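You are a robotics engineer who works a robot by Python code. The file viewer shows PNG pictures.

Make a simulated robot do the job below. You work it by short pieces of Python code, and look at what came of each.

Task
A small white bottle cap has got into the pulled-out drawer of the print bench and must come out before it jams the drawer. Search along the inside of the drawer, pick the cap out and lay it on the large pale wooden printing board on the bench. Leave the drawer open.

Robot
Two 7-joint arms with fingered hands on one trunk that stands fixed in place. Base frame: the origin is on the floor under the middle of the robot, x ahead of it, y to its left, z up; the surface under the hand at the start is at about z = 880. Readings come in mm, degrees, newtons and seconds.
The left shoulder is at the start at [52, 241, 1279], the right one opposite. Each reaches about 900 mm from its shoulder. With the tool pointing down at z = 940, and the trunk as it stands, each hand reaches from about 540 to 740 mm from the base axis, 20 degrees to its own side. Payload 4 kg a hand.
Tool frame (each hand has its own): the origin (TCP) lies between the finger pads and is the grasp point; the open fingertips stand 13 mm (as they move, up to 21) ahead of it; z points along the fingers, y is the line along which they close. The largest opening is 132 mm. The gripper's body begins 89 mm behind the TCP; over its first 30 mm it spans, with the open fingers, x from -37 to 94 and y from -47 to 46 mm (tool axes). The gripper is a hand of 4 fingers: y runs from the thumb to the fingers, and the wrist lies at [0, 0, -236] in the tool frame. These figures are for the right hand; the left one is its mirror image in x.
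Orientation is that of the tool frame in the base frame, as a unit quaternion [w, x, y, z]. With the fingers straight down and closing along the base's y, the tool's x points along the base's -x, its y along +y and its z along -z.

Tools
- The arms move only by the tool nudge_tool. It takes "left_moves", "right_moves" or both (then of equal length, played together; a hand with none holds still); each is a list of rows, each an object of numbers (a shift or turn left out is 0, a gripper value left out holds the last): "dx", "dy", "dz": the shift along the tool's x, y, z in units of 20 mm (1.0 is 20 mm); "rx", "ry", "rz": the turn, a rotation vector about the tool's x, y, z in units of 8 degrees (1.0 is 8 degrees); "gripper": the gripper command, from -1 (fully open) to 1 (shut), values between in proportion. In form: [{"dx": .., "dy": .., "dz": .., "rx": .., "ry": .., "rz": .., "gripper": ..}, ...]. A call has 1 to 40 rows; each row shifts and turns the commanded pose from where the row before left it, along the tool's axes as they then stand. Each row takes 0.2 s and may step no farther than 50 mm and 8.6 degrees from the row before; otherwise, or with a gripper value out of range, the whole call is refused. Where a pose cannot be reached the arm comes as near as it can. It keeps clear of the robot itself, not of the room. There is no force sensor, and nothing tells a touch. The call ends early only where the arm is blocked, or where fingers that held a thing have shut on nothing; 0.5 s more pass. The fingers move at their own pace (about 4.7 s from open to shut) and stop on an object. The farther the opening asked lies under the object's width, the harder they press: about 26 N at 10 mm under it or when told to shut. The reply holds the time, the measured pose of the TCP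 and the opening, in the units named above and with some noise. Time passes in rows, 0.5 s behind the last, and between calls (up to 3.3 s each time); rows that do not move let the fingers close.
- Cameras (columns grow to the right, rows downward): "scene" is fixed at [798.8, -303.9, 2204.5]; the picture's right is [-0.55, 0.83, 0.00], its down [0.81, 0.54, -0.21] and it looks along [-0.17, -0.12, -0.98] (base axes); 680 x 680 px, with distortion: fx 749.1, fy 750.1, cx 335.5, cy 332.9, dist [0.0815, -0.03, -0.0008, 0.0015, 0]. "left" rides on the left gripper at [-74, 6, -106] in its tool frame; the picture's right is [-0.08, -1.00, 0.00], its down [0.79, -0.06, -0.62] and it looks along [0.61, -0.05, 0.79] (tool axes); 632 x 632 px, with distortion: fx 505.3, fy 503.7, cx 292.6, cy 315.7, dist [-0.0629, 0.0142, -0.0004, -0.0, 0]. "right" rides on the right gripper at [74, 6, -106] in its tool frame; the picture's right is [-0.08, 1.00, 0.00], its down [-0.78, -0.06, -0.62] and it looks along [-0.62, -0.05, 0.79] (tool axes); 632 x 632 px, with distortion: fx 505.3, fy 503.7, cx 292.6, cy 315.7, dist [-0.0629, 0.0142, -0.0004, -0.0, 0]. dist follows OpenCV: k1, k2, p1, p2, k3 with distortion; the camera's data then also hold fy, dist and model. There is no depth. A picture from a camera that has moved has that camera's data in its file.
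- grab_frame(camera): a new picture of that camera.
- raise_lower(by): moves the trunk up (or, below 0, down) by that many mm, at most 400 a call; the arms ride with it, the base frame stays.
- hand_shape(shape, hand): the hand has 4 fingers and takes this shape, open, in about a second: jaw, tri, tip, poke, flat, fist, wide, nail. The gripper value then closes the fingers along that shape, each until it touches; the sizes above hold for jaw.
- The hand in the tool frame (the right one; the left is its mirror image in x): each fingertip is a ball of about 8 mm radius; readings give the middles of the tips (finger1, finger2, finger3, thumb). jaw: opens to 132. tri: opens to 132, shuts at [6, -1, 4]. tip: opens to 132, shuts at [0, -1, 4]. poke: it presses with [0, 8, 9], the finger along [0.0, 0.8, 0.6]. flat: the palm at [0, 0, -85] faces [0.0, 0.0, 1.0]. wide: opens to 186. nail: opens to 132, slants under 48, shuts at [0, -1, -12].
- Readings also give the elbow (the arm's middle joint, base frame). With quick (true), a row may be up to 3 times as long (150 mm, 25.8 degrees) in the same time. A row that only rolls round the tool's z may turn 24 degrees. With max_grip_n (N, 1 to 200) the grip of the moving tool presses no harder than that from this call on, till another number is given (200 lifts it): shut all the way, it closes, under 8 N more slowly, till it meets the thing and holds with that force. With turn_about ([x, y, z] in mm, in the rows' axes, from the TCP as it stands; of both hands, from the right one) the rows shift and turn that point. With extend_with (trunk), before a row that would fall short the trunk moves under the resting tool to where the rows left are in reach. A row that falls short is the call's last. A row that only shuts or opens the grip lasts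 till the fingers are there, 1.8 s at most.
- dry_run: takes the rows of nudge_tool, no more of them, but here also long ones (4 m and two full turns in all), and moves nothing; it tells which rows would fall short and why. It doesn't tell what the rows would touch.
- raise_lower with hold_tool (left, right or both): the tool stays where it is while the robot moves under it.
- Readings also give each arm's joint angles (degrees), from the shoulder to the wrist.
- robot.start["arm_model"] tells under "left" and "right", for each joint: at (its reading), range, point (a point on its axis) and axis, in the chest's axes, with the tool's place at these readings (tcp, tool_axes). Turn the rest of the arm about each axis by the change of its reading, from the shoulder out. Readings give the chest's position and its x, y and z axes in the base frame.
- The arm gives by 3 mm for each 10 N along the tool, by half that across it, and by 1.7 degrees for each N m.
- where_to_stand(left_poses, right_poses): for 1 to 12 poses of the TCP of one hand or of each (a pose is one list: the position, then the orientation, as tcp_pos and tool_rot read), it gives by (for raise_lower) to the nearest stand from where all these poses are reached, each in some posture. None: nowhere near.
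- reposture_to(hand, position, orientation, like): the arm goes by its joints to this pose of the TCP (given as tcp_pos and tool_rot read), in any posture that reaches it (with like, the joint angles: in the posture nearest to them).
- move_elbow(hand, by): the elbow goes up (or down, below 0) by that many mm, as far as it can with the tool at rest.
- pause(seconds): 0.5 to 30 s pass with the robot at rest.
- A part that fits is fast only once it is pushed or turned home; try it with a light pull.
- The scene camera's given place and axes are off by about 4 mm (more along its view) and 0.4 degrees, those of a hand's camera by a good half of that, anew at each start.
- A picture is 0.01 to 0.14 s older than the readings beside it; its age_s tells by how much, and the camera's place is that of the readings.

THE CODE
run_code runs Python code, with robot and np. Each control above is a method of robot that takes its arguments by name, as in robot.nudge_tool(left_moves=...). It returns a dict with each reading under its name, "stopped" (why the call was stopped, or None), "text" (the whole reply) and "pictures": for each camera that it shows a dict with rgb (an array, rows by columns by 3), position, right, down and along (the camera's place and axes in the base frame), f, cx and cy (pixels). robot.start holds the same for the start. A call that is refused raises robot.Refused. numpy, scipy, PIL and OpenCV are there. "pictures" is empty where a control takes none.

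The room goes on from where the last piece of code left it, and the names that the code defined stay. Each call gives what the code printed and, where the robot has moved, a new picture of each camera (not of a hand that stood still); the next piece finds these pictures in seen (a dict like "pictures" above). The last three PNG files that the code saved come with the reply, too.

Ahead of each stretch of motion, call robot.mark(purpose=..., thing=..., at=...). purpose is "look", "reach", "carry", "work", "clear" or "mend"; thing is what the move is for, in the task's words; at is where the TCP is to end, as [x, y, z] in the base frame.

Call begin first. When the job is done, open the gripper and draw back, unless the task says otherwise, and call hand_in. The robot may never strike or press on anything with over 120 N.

Request:
begin()

```text
The code runs in /workdir/runs/start0.
t: 0.0
left_tcp_pos: [452.3, -83.1, 1141.9]
left_tool_rot: [0.0, 0.0, 1.0, 0.001]
left_grip_width: 131.8
left_shape: jaw
left_fingertips: [[-23.1, 74.4, 5.1], [-0.3, 74.3, 4.1], [23.1, 74.0, 5.1], [0.6, -76.2, 3.8]]
left_joint angles: [122.6, -0.8, 67.8, 85.8, 125.4, 73.3, -15.2]
left_elbow: [347.2, 209.2, 1453.4]
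right_tcp_pos: [296.9, -438.9, 1156.0]
right_tool_rot: [-0.001, 0.001, 1.0, 0.0]
right_grip_width: 131.5
right_shape: jaw
right_fingertips: [[22.6, 73.5, 5.4], [0.5, 73.9, 4.8], [-23.1, 74.7, 4.8], [0.8, -74.5, 3.5]]
right_joint angles: [146.9, -16.8, -60.9, 129.8, -133.9, 56.2, 5.6]
right_elbow: [250.6, -168.3, 1552.8]
trunk travel left (down, up): [-290.0, 61.0]
chest position: [31.7, 0.3, 1278.5]
chest axes: [[1.0, -0.0002, -0.0064], [0.0002, 1.0, 0.0], [0.0064, 0.0, 1.0]]
at 0 s; pictures: scene, right, left
```

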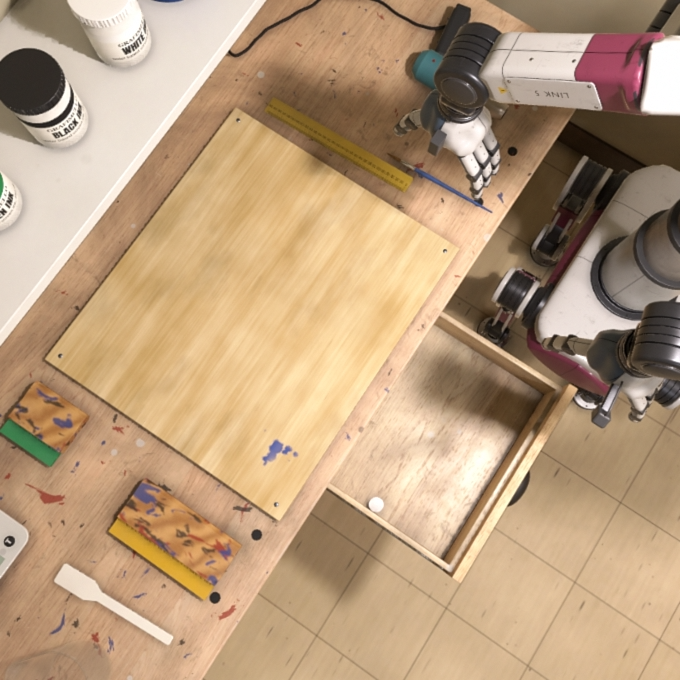

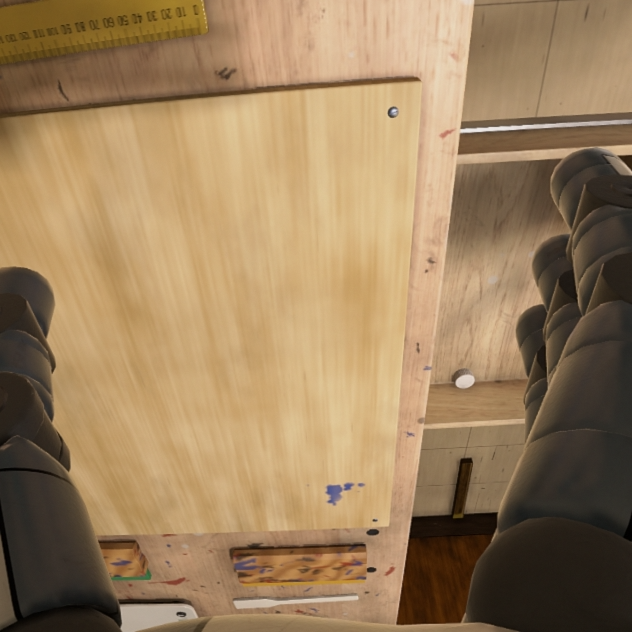

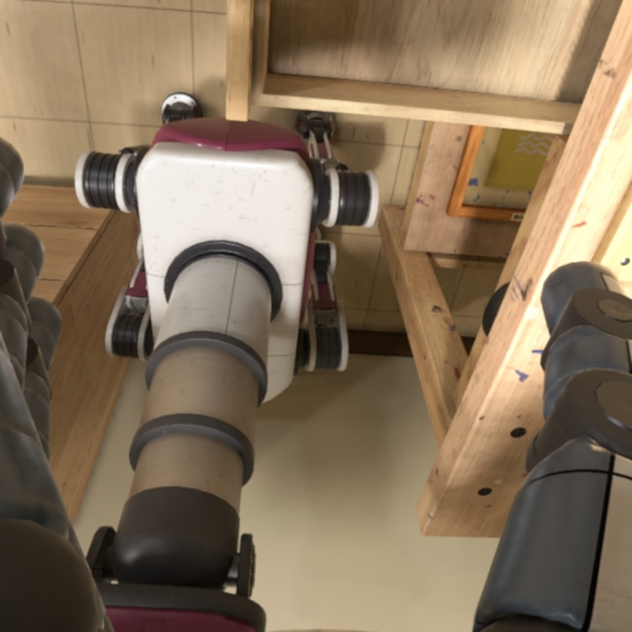

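```python
import cv2, json
from PIL import Image
S=robot.start
print(S.keys())
for k,p in S['pictures'].items():
    print(k,{a:(b if a!='rgb' else b.shape) for a,b in p.items()})
print(json.dumps(S['arm_model'],default=lambda o:np.array(o).tolist()))
def crop(p,box,s,name):
    im=Image.fromarray(p['rgb']).crop(box); im=im.resize((im.width*s,im.height*s),Image.BICUBIC); im.save(name)
crop(S['pictures']['scene'],(310,290,610,600),4,'a.png')
crop(S['pictures']['right'],(400,320,540,460),7,'b.png')
crop(S['pictures']['scene'],(340,470,420,550),12,'c.png')
```

```text
dict_keys(['stopped', 'text', 't', 'left_tcp_pos', 'left_tool_rot', 'left_grip_width', 'left_shape', 'left_fingertips', 'left_joint angles', 'left_elbow', 'right_tcp_pos', 'right_tool_rot', 'right_grip_width', 'right_shape', 'right_fingertips', 'right_joint angles', 'right_elbow', 'trunk travel left (down, up)', 'chest position', 'chest axes', 'pictures', 'arm_model'])
scene {'position': array([ 798.8, -303.9, 2204.5]), 'right': array([-0.5532,  0.833 ,  0.    ]), 'down': array([ 0.8146,  0.541 , -0.2091]), 'along': array([-0.1742, -0.1157, -0.9779]), 'f': 749.1, 'cx': 335.5, 'cy': 332.9, 'fy': 750.1, 'dist': array([ 0.0815, -0.03  , -0.0008,  0.0015,  0.    ]), 'model': 'radial', 'age_s': 0.024, 'rgb': (680, 680, 3)}
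right {'position': array([ 224.8, -434.2, 1261.6]), 'right': array([0.0775, 0.997 , 0.0011]), 'down': array([ 0.7846, -0.0616,  0.6169]), 'along': array([ 0.6152, -0.0469, -0.787 ]), 'f': 505.3, 'cx': 292.6, 'cy': 315.7, 'fy': 503.7, 'dist': array([-0.0629,  0.0142, -0.0004, -0.    ,  0.    ]), 'model': 'radial', 'age_s': 0.026, 'rgb': (632, 632, 3)}
left {'position': array([ 526.6,  -76.1, 1249.4]), 'right': array([ 7.790e-02, -9.969e-01, -9.000e-04]), 'down': array([-0.7849, -0.0619,  0.6166]), 'along': array([-0.6148, -0.0473, -0.7873]), 'f': 505.3, 'cx': 292.6, 'cy': 315.7, 'fy': 503.7, 'dist': array([-0.0629,  0.0142, -0.0004, -0.    ,  0.    ]), 'model': 'radial', 'age_s': 0.052, 'rgb': (632, 632, 3)}
{"left": {"at": [122.61, -0.83, 67.81, 85.84, 125.44, 73.31, -15.2], "range": [[-66.0, 170.0], [-23.0, 147.0], [-147.0, 147.0], [2.0, 144.0], [-164.0, 164.0], [-115.0, 115.0], [-172.0, 172.0]], "point": [[20.0, 170.2, 0.0], [20.0, 241.2, 0.0], [106.7, 239.7, 55.5], [314.9, 208.0, 175.0], [365.7, 115.9, 163.2], [420.2, -83.2, 101.7], [420.5, -83.2, 46.7]], "axis": [[0.0, -1.0, 0.0], [-0.5389, 0.0, 0.8424], [-0.8423, 0.0145, -0.5389], [0.5036, 0.3777, -0.777], [-0.2529, 0.9244, 0.2855], [0.965, 0.262, 0.0065], [-0.0068, 0.0001, 1.0]], "slides": [false, false, false, false, false, false, false], "tcp": [421.8, -83.2, -134.7], "tool_axes": [[-1.0, 0.0002, -0.0068], [0.0002, 1.0, -0.0001], [0.0068, -0.0001, -1.0]]}, "right": {"at": [146.86, -16.75, -60.86, 129.83, -133.91, 56.17, 5.6], "range": [[-66.0, 170.0], [-23.0, 147.0], [-147.0, 147.0], [2.0, 144.0], [-164.0, 164.0], [-115.0, 115.0], [-172.0, 172.0]], "point": [[20.0, -170.2, 0.0], [20.0, -241.2, 0.0], [73.9, -211.5, 82.6], [216.2, -167.7, 273.5], [247.6, -261.1, 234.8], [265.6, -439.2, 115.0], [265.9, -439.2, 60.0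]], "axis": [[0.0, -1.0, 0.0], [0.8374, 0.0, -0.5466], [0.5234, 0.2883, 0.8018], [0.6546, 0.4663, -0.595], [0.0835, -0.8269, -0.5562], [0.9953, 0.0969, 0.0054], [0.0055, -0.0001, -1.0]], "slides": [false, false, false, false, false, false, false], "tcp": [266.8, -439.3, -121.4], "tool_axes": [[-1.0, 0.0007, -0.0055], [0.0007, 1.0, -0.0001], [0.0055, -0.0001, -1.0]]}}
at 0 s; pictures: a.png, b.png, c.png
```

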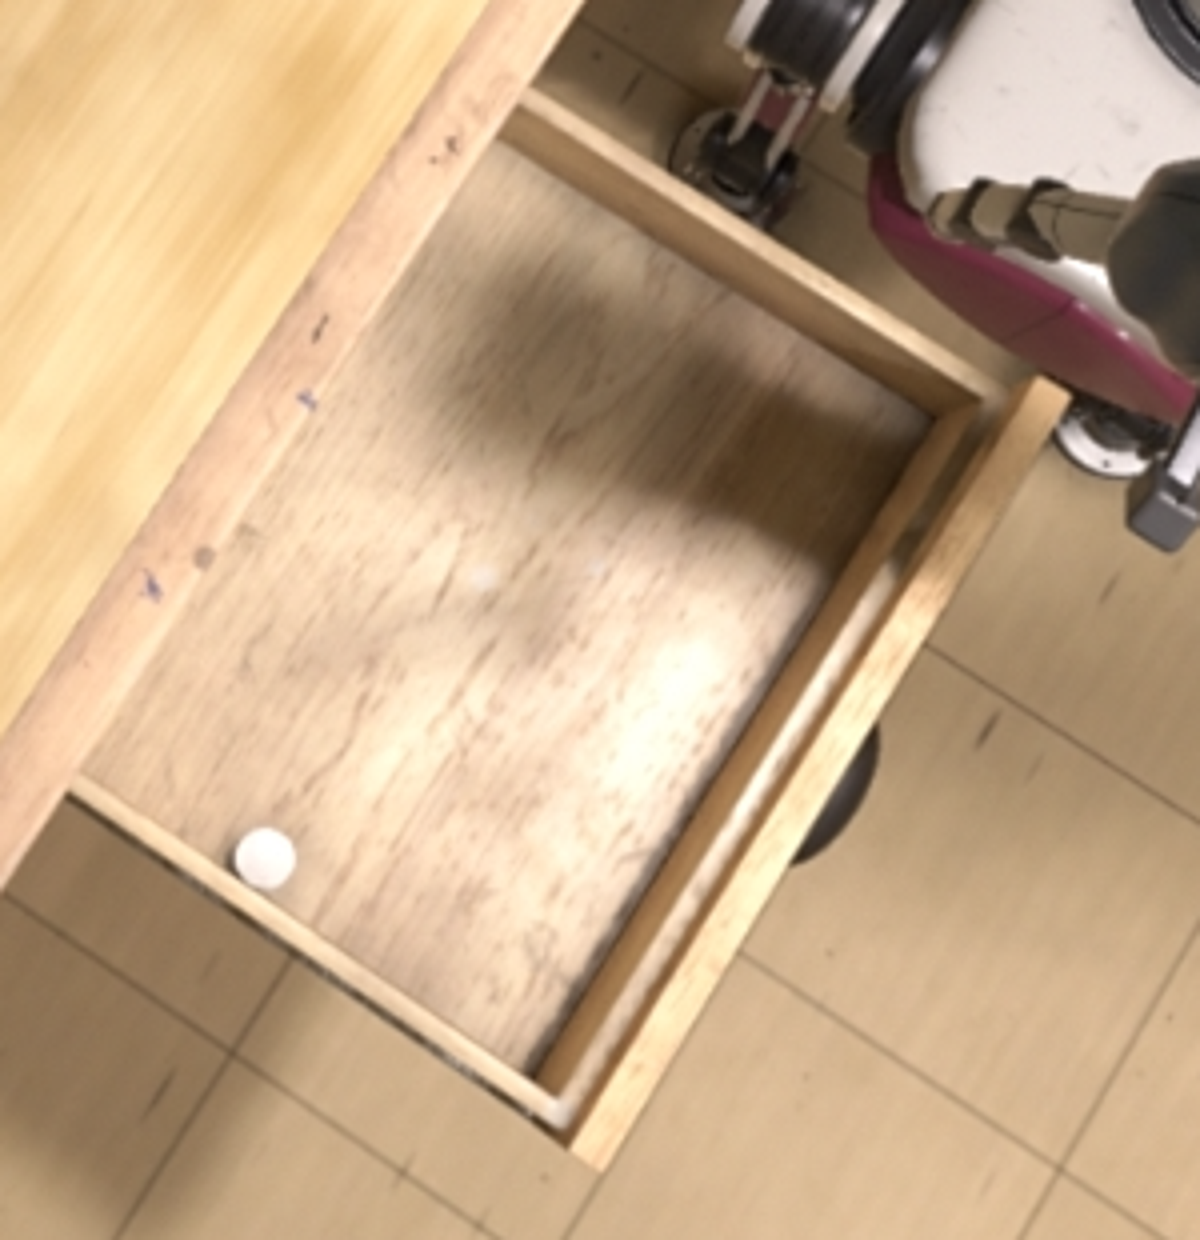

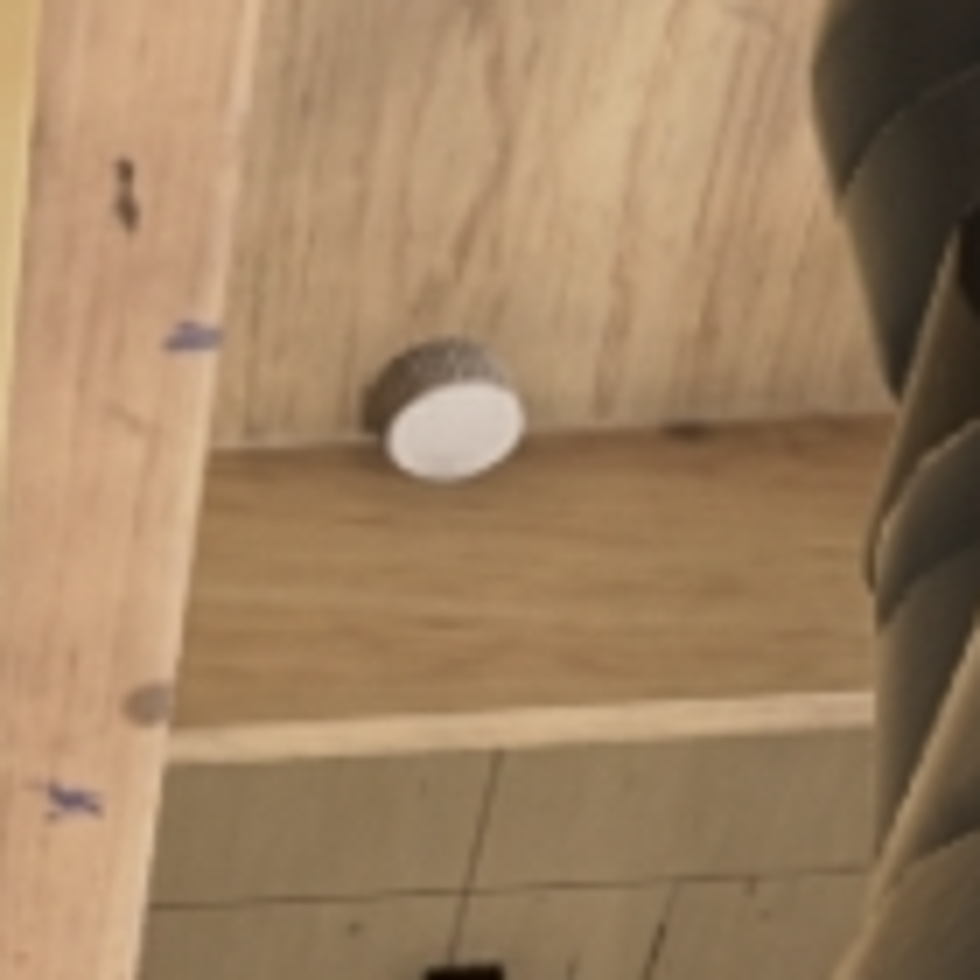

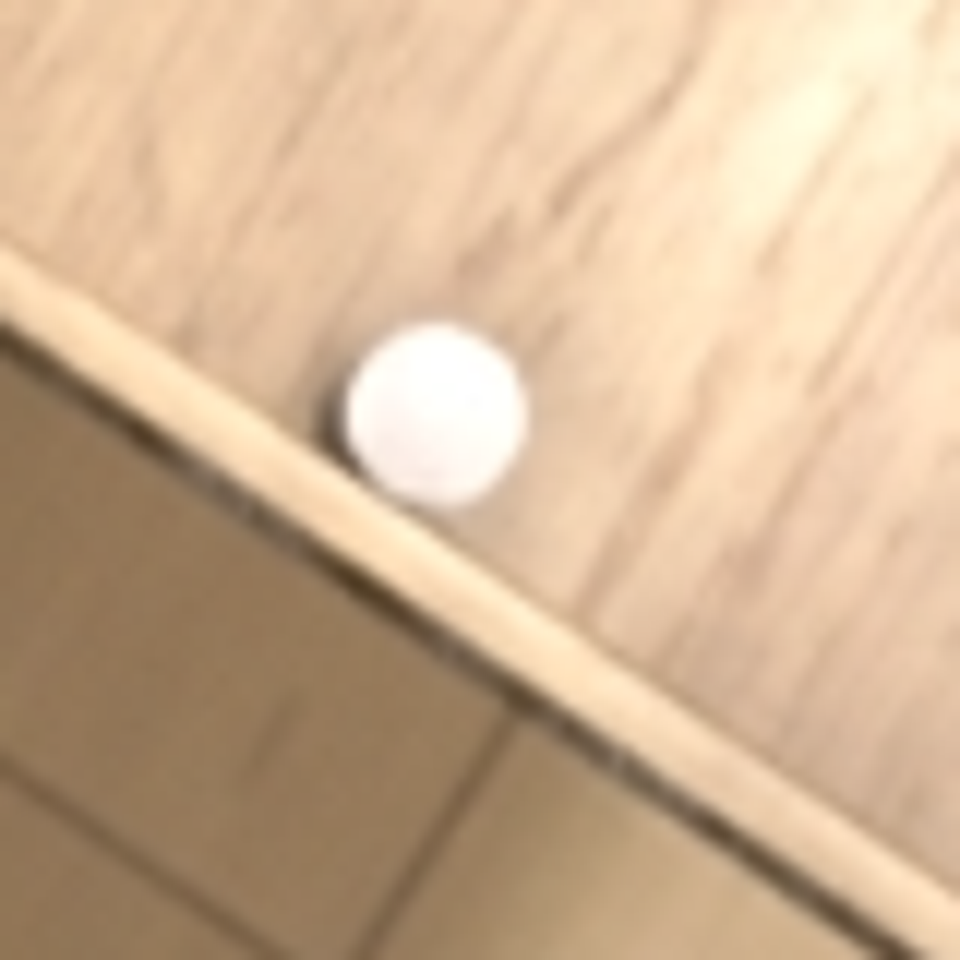

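```python
def ray(p,u,v):
    K=np.array([[p['f'],0,p['cx']],[0,p['fy'],p['cy']],[0,0,1.]])
    x,y=cv2.undistortPoints(np.array([[[u,v]]],float),K,np.array(p['dist'],float))[0,0]
    d=x*np.array(p['right'])+y*np.array(p['down'])+np.array(p['along'])
    return np.array(p['position'],float),d/np.linalg.norm(d)
def onz(p,u,v,z):
    o,d=ray(p,u,v); return o+d*(z-o[2])/d[2]
def tri(*obs):
    A=np.zeros((3,3));b=np.zeros(3);R=[]
    for p,u,v in obs:
        o,d=ray(p,u,v);M=np.eye(3)-np.outer(d,d);A+=M;b+=M@o;R.append((M,o))
    X=np.linalg.solve(A,b);return X.round(1),[round(float(np.linalg.norm(M@(X-o))),1) for M,o in R]
def proj(p,X):
    X=np.atleast_2d(X)-np.array(p['position'])
    c=np.stack([X@p['right'],X@p['down'],X@p['along']],1)
    K=np.array([[p['f'],0,p['cx']],[0,p['fy'],p['cy']],[0,0,1.]])
    return cv2.projectPoints(c,np.zeros(3),np.zeros(3),K,np.array(p['dist'],float))[0][:,0]
sc,rc,lc=[S['pictures'][k] for k in('scene','right','left')]
cs=(340+436/12-.5,470+415/12-.5); cr=(400+456/7-.5,320+430/7-.5)
print('cap top',tri((sc,*cs),(rc,*cr)))
print('screw',tri((sc,444.5,251),(rc,393,112)))
print('screw2',tri((sc,276,504),(rc,375,520)))
print('hole',tri((sc,256.5,535),(rc,372,532)))
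print('board corner',tri((sc,459,248),(rc,421,80)))
print('drawer front corner',tri((sc,570,384),(lc,247,120)),tri((sc,577,388),(lc,226,120)))
print('inner corner',tri((sc,555,390),(lc,262,93)),tri((sc,544,395),(lc,269,73)))
crop(lc,(210,0,632,170),3,'a.png')
crop(rc,(400,90,632,450),4,'b.png')
```

```text
cap top (array([ 771.2, -226.8,  744.1]), [3.4, 3.4])
screw (array([ 331.5, -375. ,  905.6]), [2.2, 2.2])
screw2 (array([ 867.9, -375.1,  901. ]), [3.5, 3.5])
hole (array([ 928.7, -375.3,  885.5]), [2.9, 2.9])
board corner (array([ 312. , -356.6,  904.7]), [1.8, 1.8])
drawer front corner (array([378.3, -44.2, 766.4]), [0.9, 0.9]) (array([360.6, -18.7, 711.1]), [0.1, 0.1])
inner corner (array([395.2, -56.1, 733.4]), [1.1, 1.1]) (array([403.4, -60.9, 685.5]), [1.5, 1.5])
at 0 s; pictures: a.png, b.png
```

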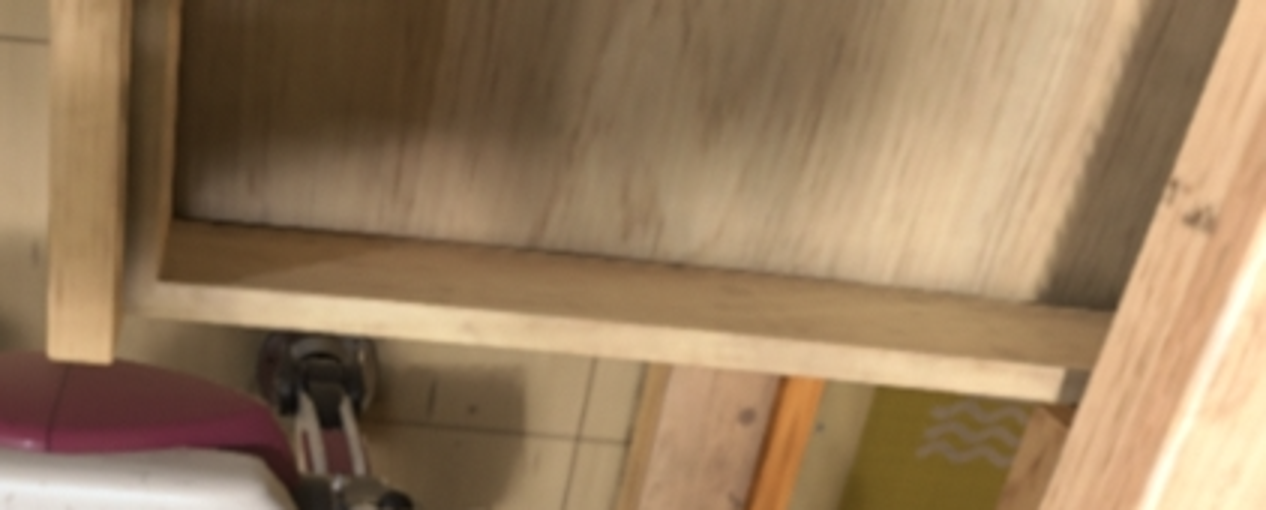

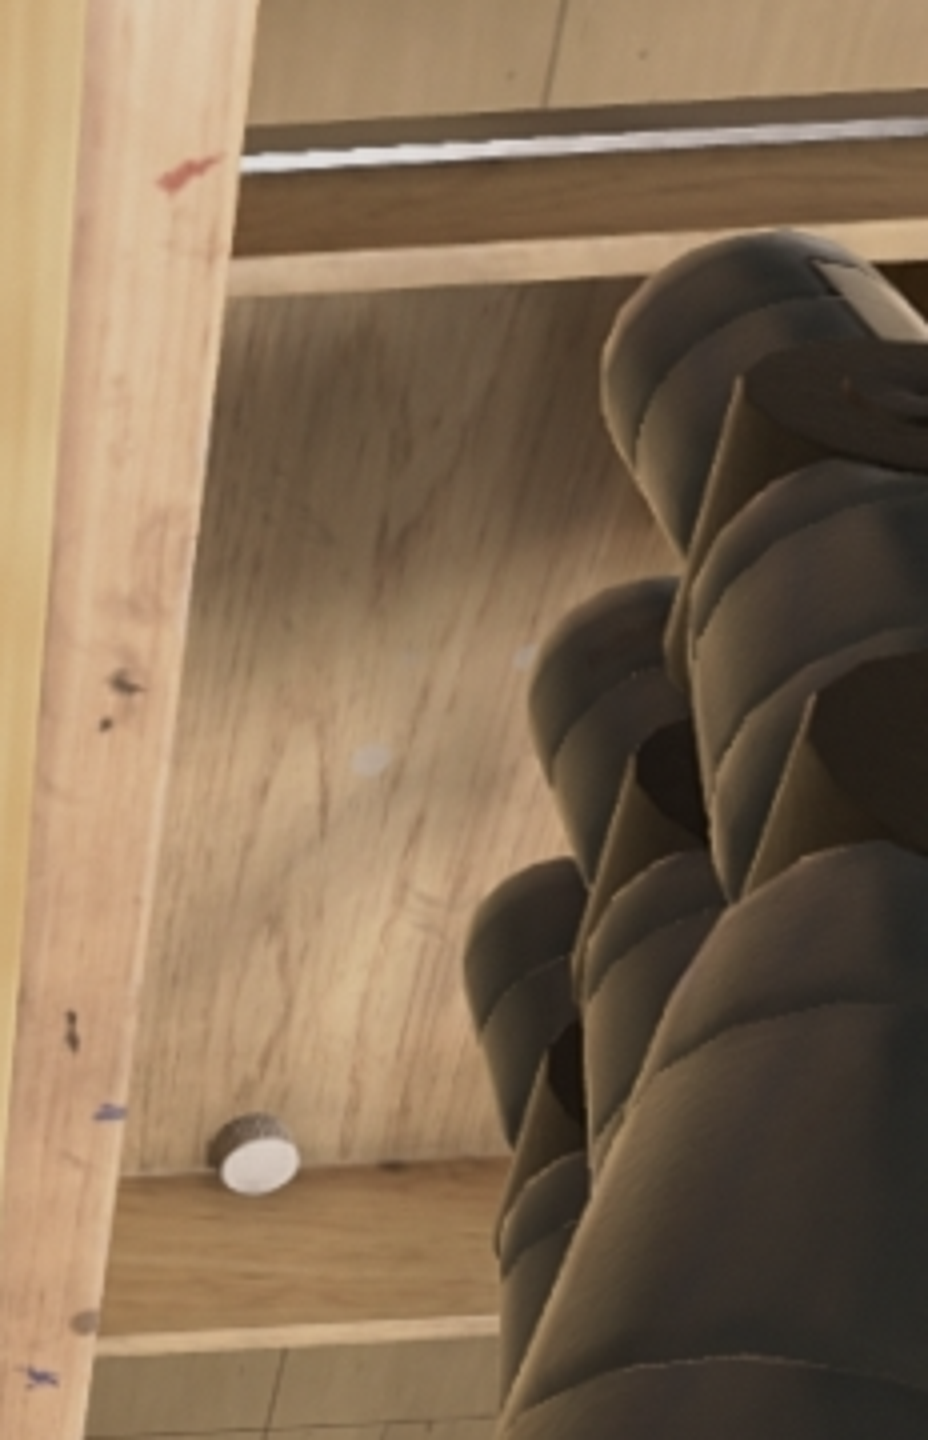

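```python
def onx(p,u,v,x):
    o,d=ray(p,u,v); return o+d*(x-o[0])/d[0]
for z in (730,780,810):
    print(z,onz(sc,339.5,489.5,z),onz(sc,419.5,543.7,z))
for x in (788,792):
  for u,v in [(429.5,384.1),(525.2,378.6),(423.8,424.2),(523.8,418.4)]:
    print(x,onx(rc,u,v,x))
print('spot',tri((sc,310+482/4-.5,290+577/4-.5),(rc,400+372/4-.5,90+760/4-.5)))
print('bench edge',onz(sc,310+585/4,290,882),onz(sc,310,290+890/4,882),onz(rc,400+258/4,90,882),onz(rc,400+90/4,90+1400/4,882))
for z in (800,):
    print('drawer corners',[onz(sc,310+a/4,290+b/4,z).round() for a,b in [(980,402),(560,1100),(1040,378),(1072,395),(600,1170),(570,1145)]])
print('board',[onz(sc,u,v,903).round() for u,v in [(459,248),(237,108),(45,359),(277,520)]])
print('cap',onz(rc,400+388/7-.5,320+436/7-.5,744),onz(rc,400+524/7-.5,320+422/7-.5,744))
print(onx(rc,400+450/7-.5,320+338/7-.5,756),onx(rc,400+462/7-.5,320+381/7-.5,756))
print(onz(sc,340+344/12-.5,470+415/12-.5,744),onz(sc,340+528/12-.5,470+415/12-.5,744))
```

```text
730 [ 787.90034421 -302.03968013  730.        ] [ 786.94165789 -121.81936613  730.        ]
780 [ 788.26994936 -302.10276321  780.        ] [ 787.3437719 -127.993684   780.       ]
810 [ 788.49171245 -302.14061305  810.        ] [ 787.5850403  -131.69827472  810.        ]
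788 [ 788.         -270.29403023  729.53662019]
788 [ 788.         -126.08092578  730.30657821]
788 [ 788.         -294.06164244  805.28673065]
788 [ 788.         -154.81507943  805.760302  ]
792 [ 792.         -269.12992533  725.75776096]
792 [ 792.         -123.89258008  726.53318743]
792 [ 792.         -293.0663416   802.04586936]
792 [ 792.         -152.83081153  802.52280414]
spot (array([ 600.7, -210.9,  732.8]), [3.2, 3.2])
bench edge [ 375.03936589 -321.27514115  882.        ] [ 848.82654337 -323.18440824  882.        ] [ 325.67706032 -318.04240346  882.        ] [ 722.68803092 -316.60226673  882.        ]
drawer corners [array([413., -67., 800.]), array([788., -66., 800.]), array([388., -50., 800.]), array([387., -33., 800.]), array([803., -36., 800.]), array([802., -53., 800.])]
board [array([ 312., -358.,  903.]), array([ 310., -851.,  903.]), array([ 887., -855.,  903.]), array([ 889., -362.,  903.])]
cap [ 771.02743594 -237.68272991  744.        ] [ 769.3061428  -209.47558355  744.        ]
[ 756.         -223.38820025  731.2700247 ] [ 756.         -224.24970584  743.97613015]
[ 780.2936395 -242.0840951  744.       ] [ 764.18621807 -217.9561866   744.        ]
at 0 s; pictures: none, as the robot has not moved
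```

```python
from scipy.spatial.transform import Rotation as Ro, Slerp
def q2R(q): return Ro.from_quat([q[1],q[2],q[3],q[0]])
def R2q(R):
    x,y,z,w=R.as_quat(); return [float(w),float(x),float(y),float(z)]
R0=q2R([0,0,1,0])
def ori(tilt,yaw=0): return Ro.from_euler('z',yaw,degrees=True)*Ro.from_euler('y',-tilt,degrees=True)*R0
print(ori(25).as_matrix().round(2))
for t in (15,25,30,35,45):
  for yaw in (0,8):
    q=R2q(ori(t,yaw))
    r=robot.where_to_stand(right_poses=[[771,-227,742]+q,[730,-227,860]+q,[720,-260,980]+q,[690,-470,915]+q])
    print(t,yaw,r['text'])
```

```text
[[-0.91  0.    0.42]
 [ 0.    1.    0.  ]
 [-0.42  0.   -0.91]]
15 0 by: -200.0
15 8 by: -200.0
25 0 by: -200.0
25 8 by: -200.0
30 0 by: -200.0
30 8 by: -200.0
35 0 by: -200.0
35 8 by: -200.0
45 0 by: -200.0
45 8 by: -200.0
at 0 s; pictures: scene
```

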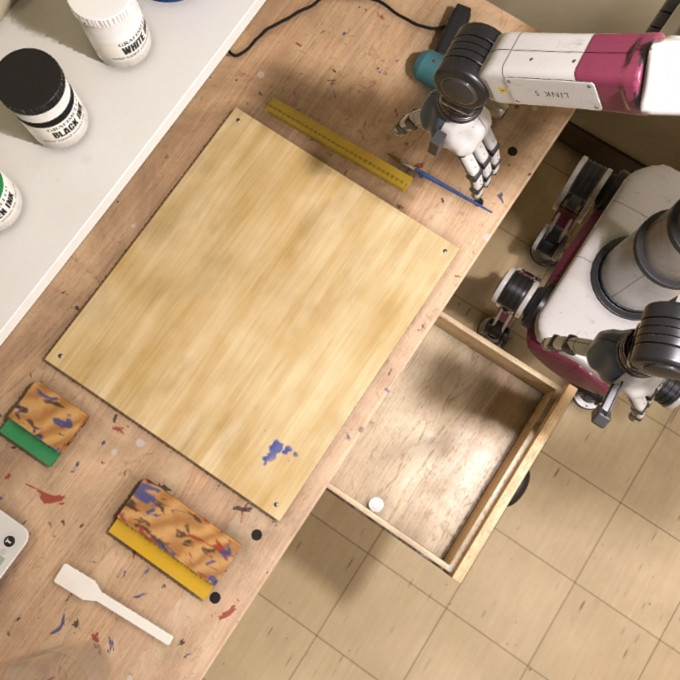

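```python
def rows_from(p0,Ra,wps,step=35,rstep=6):
    """wps: list of (pos,R,grip or None[,step])"""
    rows=[];p=np.array(p0,float);R=Ra
    for w in wps:
        p1=np.array(w[0],float);R1=w[1];g=w[2];st=w[3] if len(w)>3 else step
        n=max(1,int(np.ceil(max(np.linalg.norm(p1-p)/st,np.degrees((R.inv()*R1).magnitude())/rstep))))
        sl=Slerp([0,1],Ro.concatenate([R,R1]));ps=p.copy()
        for i in range(1,n+1):
            pn=ps+(p1-ps)*i/n;Rn=sl(i/n)
            d=R.inv().apply(pn-p)/20;rv=np.degrees((R.inv()*Rn).as_rotvec())/8
            row=dict(zip(['dx','dy','dz','rx','ry','rz'],map(float,list(d)+list(rv))))
            if g is not None: row['gripper']=float(g)
            rows.append(row);p=pn;R=Rn
    return rows
p0=S['right_tcp_pos'];Rs=q2R(S['right_tool_rot'])
for tgt in ([700,-227,1090],[715,-227,1060],[680,-235,1130]):
    rows=rows_from(p0,Rs,[(tgt,ori(28,0),0)])
    print(tgt,robot.dry_run(right_moves=rows)['text'])
for t in (25,35,45):
    print(robot.where_to_stand(right_poses=[[771,-227,742]+R2q(ori(t))])['text'])
```

```text
[700, -227, 1090] every row is in reach
right fingertips at the last pose, as now bent (base frame): [[682.0, -153.0, 1075.0], [703.0, -153.0, 1086.0], [723.0, -153.0, 1097.0], [703.0, -302.0, 1087.0]]
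[715, -227, 1060] every row is in reach
right fingertips at the last pose, as now bent (base frame): [[697.0, -153.0, 1046.0], [718.0, -153.0, 1056.0], [738.0, -153.0, 1067.0], [718.0, -302.0, 1057.0]]
[680, -235, 1130] every row is in reach
right fingertips at the last pose, as now bent (base frame): [[662.0, -161.0, 1115.0], [683.0, -161.0, 1126.0], [703.0, -161.0, 1137.0], [682.0, -310.0, 1127.0]]
by: -200.0
by: -200.0
by: -200.0
at 0 s; pictures: scene
```

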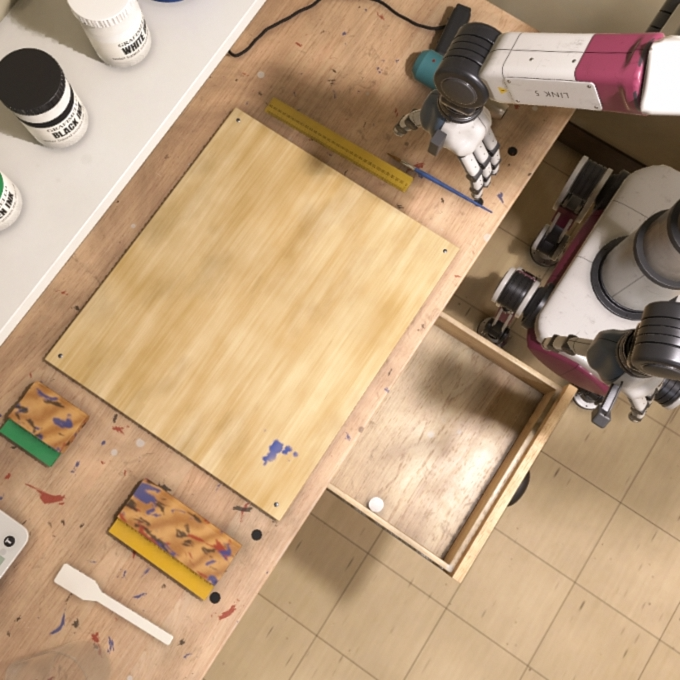

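```python
AM=S['arm_model']
def fk(side,q,cp=S['chest position'],ca=S['chest axes']):
    m=AM[side];R=np.eye(3);t=np.zeros(3);P=[];A=[]
    for i in range(7):
        a=np.array(m['axis'][i]);a=a/np.linalg.norm(a);p=np.array(m['point'][i])
        P.append(R@p+t);A.append(R@a)
        Ri=Ro.from_rotvec(a*np.radians(q[i]-m['at'][i])).as_matrix()
        t=R@(p-Ri@p)+t;R=R@Ri
    C=np.array(ca).T;cp=np.array(cp)
    return C@(R@np.array(m['tcp'])+t)+cp, C@R@np.array(m['tool_axes']).T,np.array(P)@C.T+cp,np.array(A)@C.T
def ik(side,q,p,Rt,**k):
    q=np.array(q,float)
    for _ in range(30):
        x,R,P,A=fk(side,q,**k)
        e=np.r_[(p-x)/300,(Rt*Ro.from_matrix(R).inv()).as_rotvec()]
        J=np.vstack([np.cross(A,x-P).T/300,A.T])
        q+=np.degrees(np.linalg.pinv(J)@e)*.7
    return q
def segd(a,b,c,d):
    s=np.linspace(0,1,40)[:,None];return np.linalg.norm((a+(b-a)*s)[:,None]-(c+(d-c)*s)[None],axis=2).min()
xl,_,PL,_=fk('left',AM['left']['at'])
q=AM['right']['at'];tg=np.array([700,-227,1090.])
for s in np.linspace(0,1,11):
    q=ik('right',q,np.array(p0)+(tg-p0)*s,ori(28*s));x,_,P,_=fk('right',q)
    print(q.round(),P[3].round(),P[5].round(),round(min(segd(P[3],P[5],PL[3],PL[5]),segd(P[3],P[5],xl,PL[5]))))
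```

```text
[ 147.  -17.  -61.  130. -134.   56.    5.] [ 249. -167. 1551.] [ 297. -439. 1392.] 277
[ 146.  -19.  -56.  128. -129.   56.    9.] [ 253. -151. 1543.] [ 326. -418. 1386.] 259
[ 145.  -22.  -52.  126. -124.   56.   12.] [ 257. -137. 1534.] [ 355. -396. 1378.] 239
[ 143.  -24.  -48.  123. -119.   55.   15.] [ 263. -125. 1525.] [ 383. -375. 1370.] 217
[ 142.  -25.  -45.  119. -115.   54.   19.] [ 269. -114. 1514.] [ 412. -354. 1362.] 194
[ 139.  -27.  -42.  115. -111.   52.   22.] [ 276. -106. 1502.] [ 441. -333. 1352.] 171
[ 137.  -28.  -40.  110. -108.   51.   26.] [ 284.  -99. 1489.] [ 471. -312. 1343.] 147
[ 134.  -28.  -39.  104. -105.   49.   30.] [ 294.  -94. 1475.] [ 500. -290. 1333.] 124
[ 130.  -29.  -38.   98. -104.   47.   34.] [ 304.  -91. 1459.] [ 529. -269. 1322.] 102
[ 126.  -29.  -38.   90. -103.   44.   39.] [ 315.  -90. 1441.] [ 559. -248. 1311.] 82
[ 122.  -29.  -39.   82. -103.   42.   44.] [ 328.  -91. 1420.] [ 589. -227. 1299.] 65
at 0 s; pictures: none, as the robot has not moved
```

```python
TILT=28
tgt=np.array([692,-227,1090.])
robot.mark(purpose='reach',thing='white bottle cap',at=[692,-227,890])
r=robot.hand_shape(shape='tip',hand='right');print(r['text'])
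rr=rows_from(r['right_tcp_pos'],q2R(r['right_tool_rot']),[(tgt,ori(TILT),0.2)],step=36)
n=len(rr)
ll=[{'dy':130/20/n} for _ in range(n)]
d=robot.dry_run(right_moves=rr,left_moves=ll);print(d['text'])
if d['text'].startswith('every row'):
    r=robot.nudge_tool(right_moves=rr,left_moves=ll);print(r['text'])
```

```text
t: 0.9
left_tcp_pos: [452.3, -83.0, 1141.9]
left_tool_rot: [0.0, 0.0, 1.0, 0.001]
left_grip_width: 131.8
left_shape: jaw
left_fingertips: [[-23.1, 74.4, 5.1], [-0.3, 74.3, 4.1], [23.1, 74.0, 5.1], [0.6, -76.2, 3.8]]
left_joint angles: [122.6, -0.8, 67.8, 85.8, 125.4, 73.3, -15.2]
left_elbow: [347.2, 209.2, 1453.4]
right_tcp_pos: [297.0, -438.8, 1156.0]
right_tool_rot: [-0.001, 0.0, 1.0, 0.0]
right_grip_width: 131.6
right_shape: tip
right_fingertips: [[23.5, 99.8, -10.4], [0.5, 73.9, 4.8], [-23.4, 100.7, -9.8], [-0.1, -76.3, 2.9]]
right_joint angles: [146.9, -16.8, -60.9, 129.8, -133.9, 56.2, 5.6]
right_elbow: [250.6, -168.3, 1552.8]
trunk travel left (down, up): [-290.0, 61.0]
chest position: [31.7, 0.3, 1278.5]
chest axes: [[1.0, 0.0, -0.0064], [0.0, 1.0, 0.0], [0.0064, 0.0, 1.0]]
every row is in reach
left fingertips at the last pose, as now bent (base frame): [[476.0, 121.0, 1137.0], [453.0, 121.0, 1137.0], [430.0, 121.0, 1137.0], [453.0, -29.0, 1138.0]]
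right fingertips at the last pose, as now bent (base frame): [[668.0, -128.0, 1089.0], [695.0, -154.0, 1086.0], [709.0, -128.0, 1110.0], [695.0, -304.0, 1087.0]]
t: 4.0
left_tcp_pos: [450.9, 46.1, 1141.0]
left_tool_rot: [0.001, 0.0, 1.0, 0.001]
left_grip_width: 131.8
left_shape: jaw
left_fingertips: [[-23.1, 74.4, 5.1], [-0.3, 74.3, 4.1], [23.1, 74.0, 5.1], [0.6, -76.2, 3.8]]
left_joint angles: [126.4, 19.1, 63.4, 103.9, 121.3, 71.4, -18.6]
left_elbow: [334.0, 326.4, 1465.1]
right_tcp_pos: [691.5, -228.4, 1090.3]
right_tool_rot: [0.242, 0.001, 0.97, -0.002]
right_grip_width: 53.0
right_shape: tip
right_fingertips: [[22.7, 101.3, -10.0], [0.7, 35.0, 5.3], [-22.8, 100.9, -9.7], [0.5, -35.6, 2.6]]
right_joint angles: [130.6, -16.6, -17.9, 84.6, -129.4, 27.2, 55.2]
right_elbow: [327.1, -150.9, 1472.4]
left joints allow a turn about the tool's z of: [160.0, -220.0]
right joints allow a turn about the tool's z of: [0.0, -250.0]
trunk travel left (down, up): [-290.0, 61.0]
chest position: [31.5, 0.1, 1278.3]
chest axes: [[1.0, 0.0, -0.0063], [0.0, 1.0, 0.0002], [0.0063, -0.0002, 1.0]]
at 4 s; pictures: scene, right, left
```

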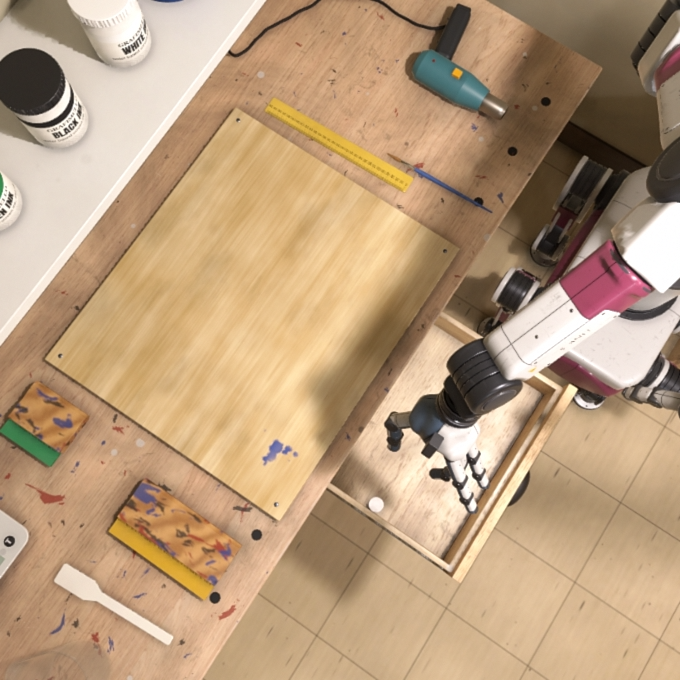

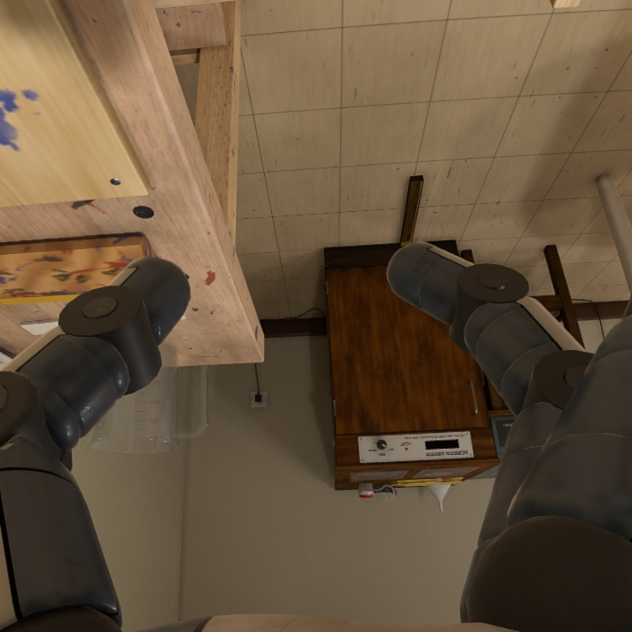

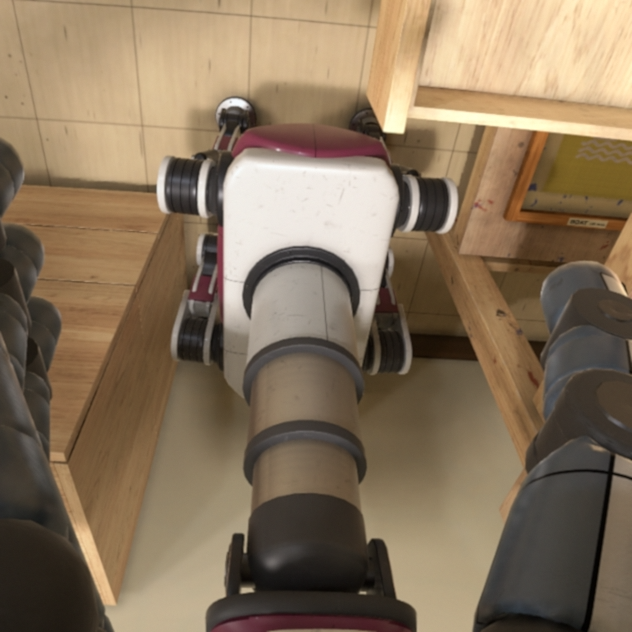

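```python
P1=dict(seen)
r=robot.raise_lower(by=-200);print(r['text'])
```

```text
t: 7.1
left_tcp_pos: [452.0, 45.9, 942.3]
left_tool_rot: [0.0, -0.001, 1.0, 0.001]
left_grip_width: 131.8
left_shape: jaw
left_fingertips: [[-23.1, 74.4, 5.1], [-0.3, 74.3, 4.1], [23.1, 74.0, 5.1], [0.6, -76.2, 3.8]]
left_joint angles: [147.8, 23.8, 73.2, 121.0, 118.1, 73.6, -1.7]
left_elbow: [418.0, 351.7, 1256.3]
right_tcp_pos: [692.4, -228.2, 891.3]
right_tool_rot: [0.243, 0.002, 0.97, 0.0]
right_grip_width: 53.0
right_shape: tip
right_fingertips: [[22.7, 101.3, -10.0], [0.7, 35.0, 5.3], [-22.8, 100.9, -9.7], [0.5, -35.6, 2.6]]
right_joint angles: [166.6, -11.8, -7.3, 108.4, -124.3, 14.1, 42.6]
right_elbow: [367.8, -177.0, 1328.8]
trunk travel left (down, up): [-90.0, 261.0]
chest position: [128.4, 0.7, 1080.3]
chest axes: [[0.9264, 0.0, -0.3765], [0.0, 1.0, 0.0], [0.3765, 0.0, 0.9264]]
at 7 s; pictures: scene, right, left
```

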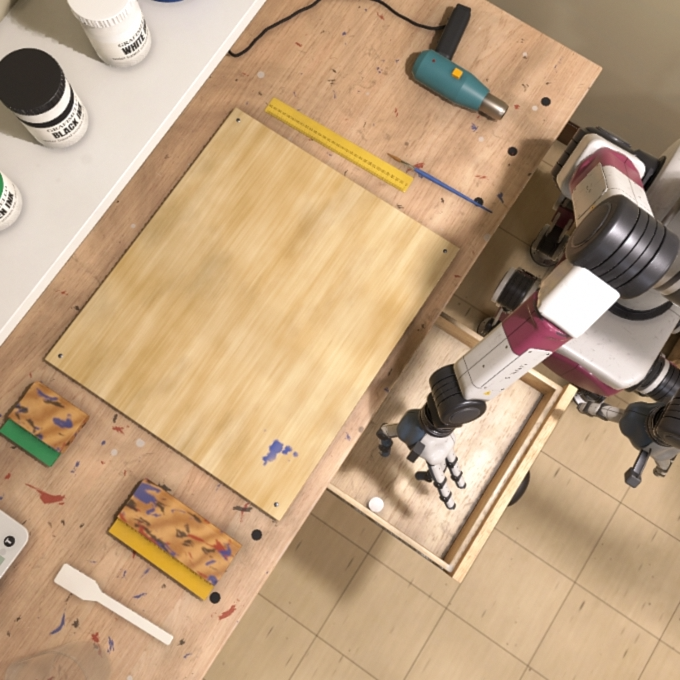

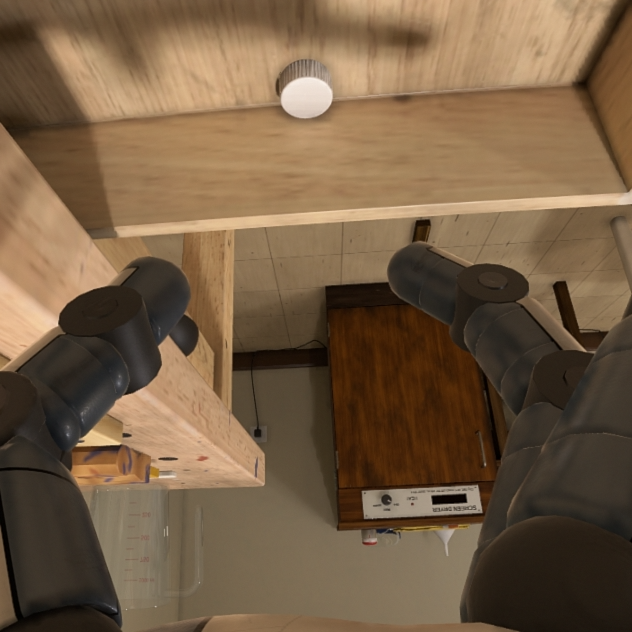

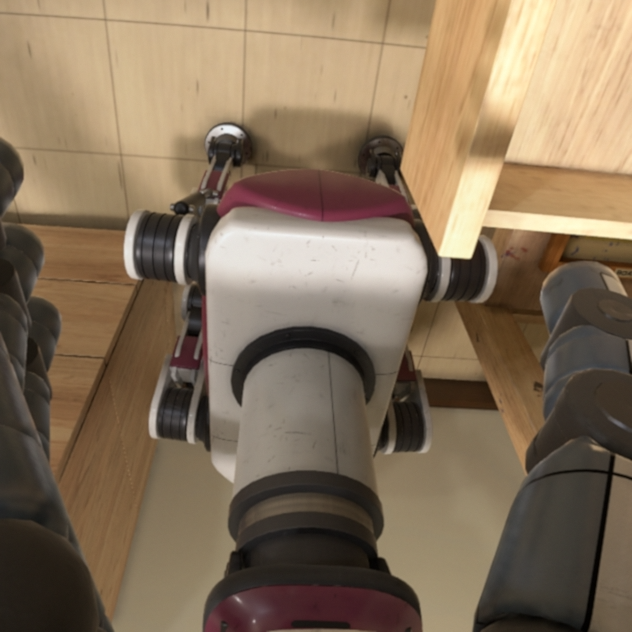

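```python
P2=dict(seen);r2=P2['right']
print(r2['position'],r2['along'])
crop(r2,(260,40,360,140),10,'a.png')
def captop(p,box,thr=None):
    im=p['rgb'][box[1]:box[3],box[0]:box[2]].astype(np.float32)
    b=cv2.resize(im[...,2],None,fx=6,fy=6,interpolation=cv2.INTER_CUBIC)
    thr=thr or np.percentile(b,97)*.83
    m=(b>thr).astype(np.uint8);m=cv2.morphologyEx(m,cv2.MORPH_OPEN,cv2.getStructuringElement(cv2.MORPH_ELLIPSE,(25,25)))
    c=max(cv2.findContours(m,cv2.RETR_EXTERNAL,cv2.CHAIN_APPROX_NONE)[0],key=cv2.contourArea)[:,0].astype(np.float32)
    c=(c+.5)/6-.5+np.array(box[:2],np.float32);return cv2.fitEllipse(c),c
e2,c2=captop(r2,(260,40,360,140));e0,c0=captop(rc,(445,362,485,398));print(e2,e0)
print(tri((r2,*e2[0]),(rc,*e0[0])),tri((r2,*e2[0]),(sc,*cs)),tri((r2,*e2[0]),(sc,*cs),(rc,*e0[0])))
print('knot',tri((r2,402,98),(rc,400+687/7-.5,320+430/7-.5)))
def circ(p,c,z):
    X=np.array([onz(p,u,v,z)[:2] for u,v in c[::5]]);s=np.linalg.lstsq(np.c_[2*X,np.ones(len(X))],(X**2).sum(1),rcond=None)[0]
    return s[:2].round(1),round(2*np.sqrt(s[2]+s[:2]@s[:2]),1)
for z in (738,741,744,747):print(z,circ(r2,c2,z),circ(rc,c0,z))
for z in (725,728,731):print(z,onz(r2,90,122,z),onz(r2,575,85,z))
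for x in (785,788,791):print(x,onx(r2,120,226,x),onx(r2,620,193,x))
crop(P2['scene'],(340,370,500,540),6,'b.png')
```

```text
[ 577.9 -222.7  950.5] [ 0.9126 -0.0501 -0.4058]
((306.3200988769531, 96.3797378540039), (38.7841911315918, 51.4837646484375), 81.21602630615234) ((464.8751525878906, 380.8131408691406), (12.099982261657715, 18.888530731201172), 72.93787384033203)
(array([ 771.7, -221.9,  740.6]), [1.5, 1.5]) (array([ 772.3, -225.6,  737.3]), [4.1, 4.1]) (array([ 771.5, -224.6,  741. ]), [3.5, 5.3, 2.5])
knot (array([ 781.9, -170.2,  735.7]), [1.3, 1.3])
738 (array([ 772.6, -221.5]), np.float64(26.5)) (array([ 776.7, -220.8]), np.float64(26.8))
741 (array([ 769.9, -221.5]), np.float64(26.1)) (array([ 773.6, -222. ]), np.float64(26.7))
744 (array([ 767.1, -221.6]), np.float64(25.8)) (array([ 770.4, -223.2]), np.float64(26.5))
747 (array([ 764.4, -221.6]), np.float64(25.4)) (array([ 767.2, -224.5]), np.float64(26.4))
725 [ 788.22946693 -348.12779994  725.        ] [788.91723145 -69.67394639 725.        ]
728 [ 785.4312922  -346.45913741  728.        ] [786.10990686 -71.70976972 728.        ]
731 [ 782.63311747 -344.79047488  731.        ] [783.30258227 -73.74559305 731.        ]
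785 [ 785.         -319.80644231  802.64937235] [785.         -70.83194551 803.40432915]
788 [ 788.         -321.2131025   800.50764428] [788.         -68.63202198 801.2735372 ]
791 [ 791.         -322.6197627   798.36591621] [791.         -66.43209844 799.14274525]
at 7 s; pictures: a.png, b.png
```

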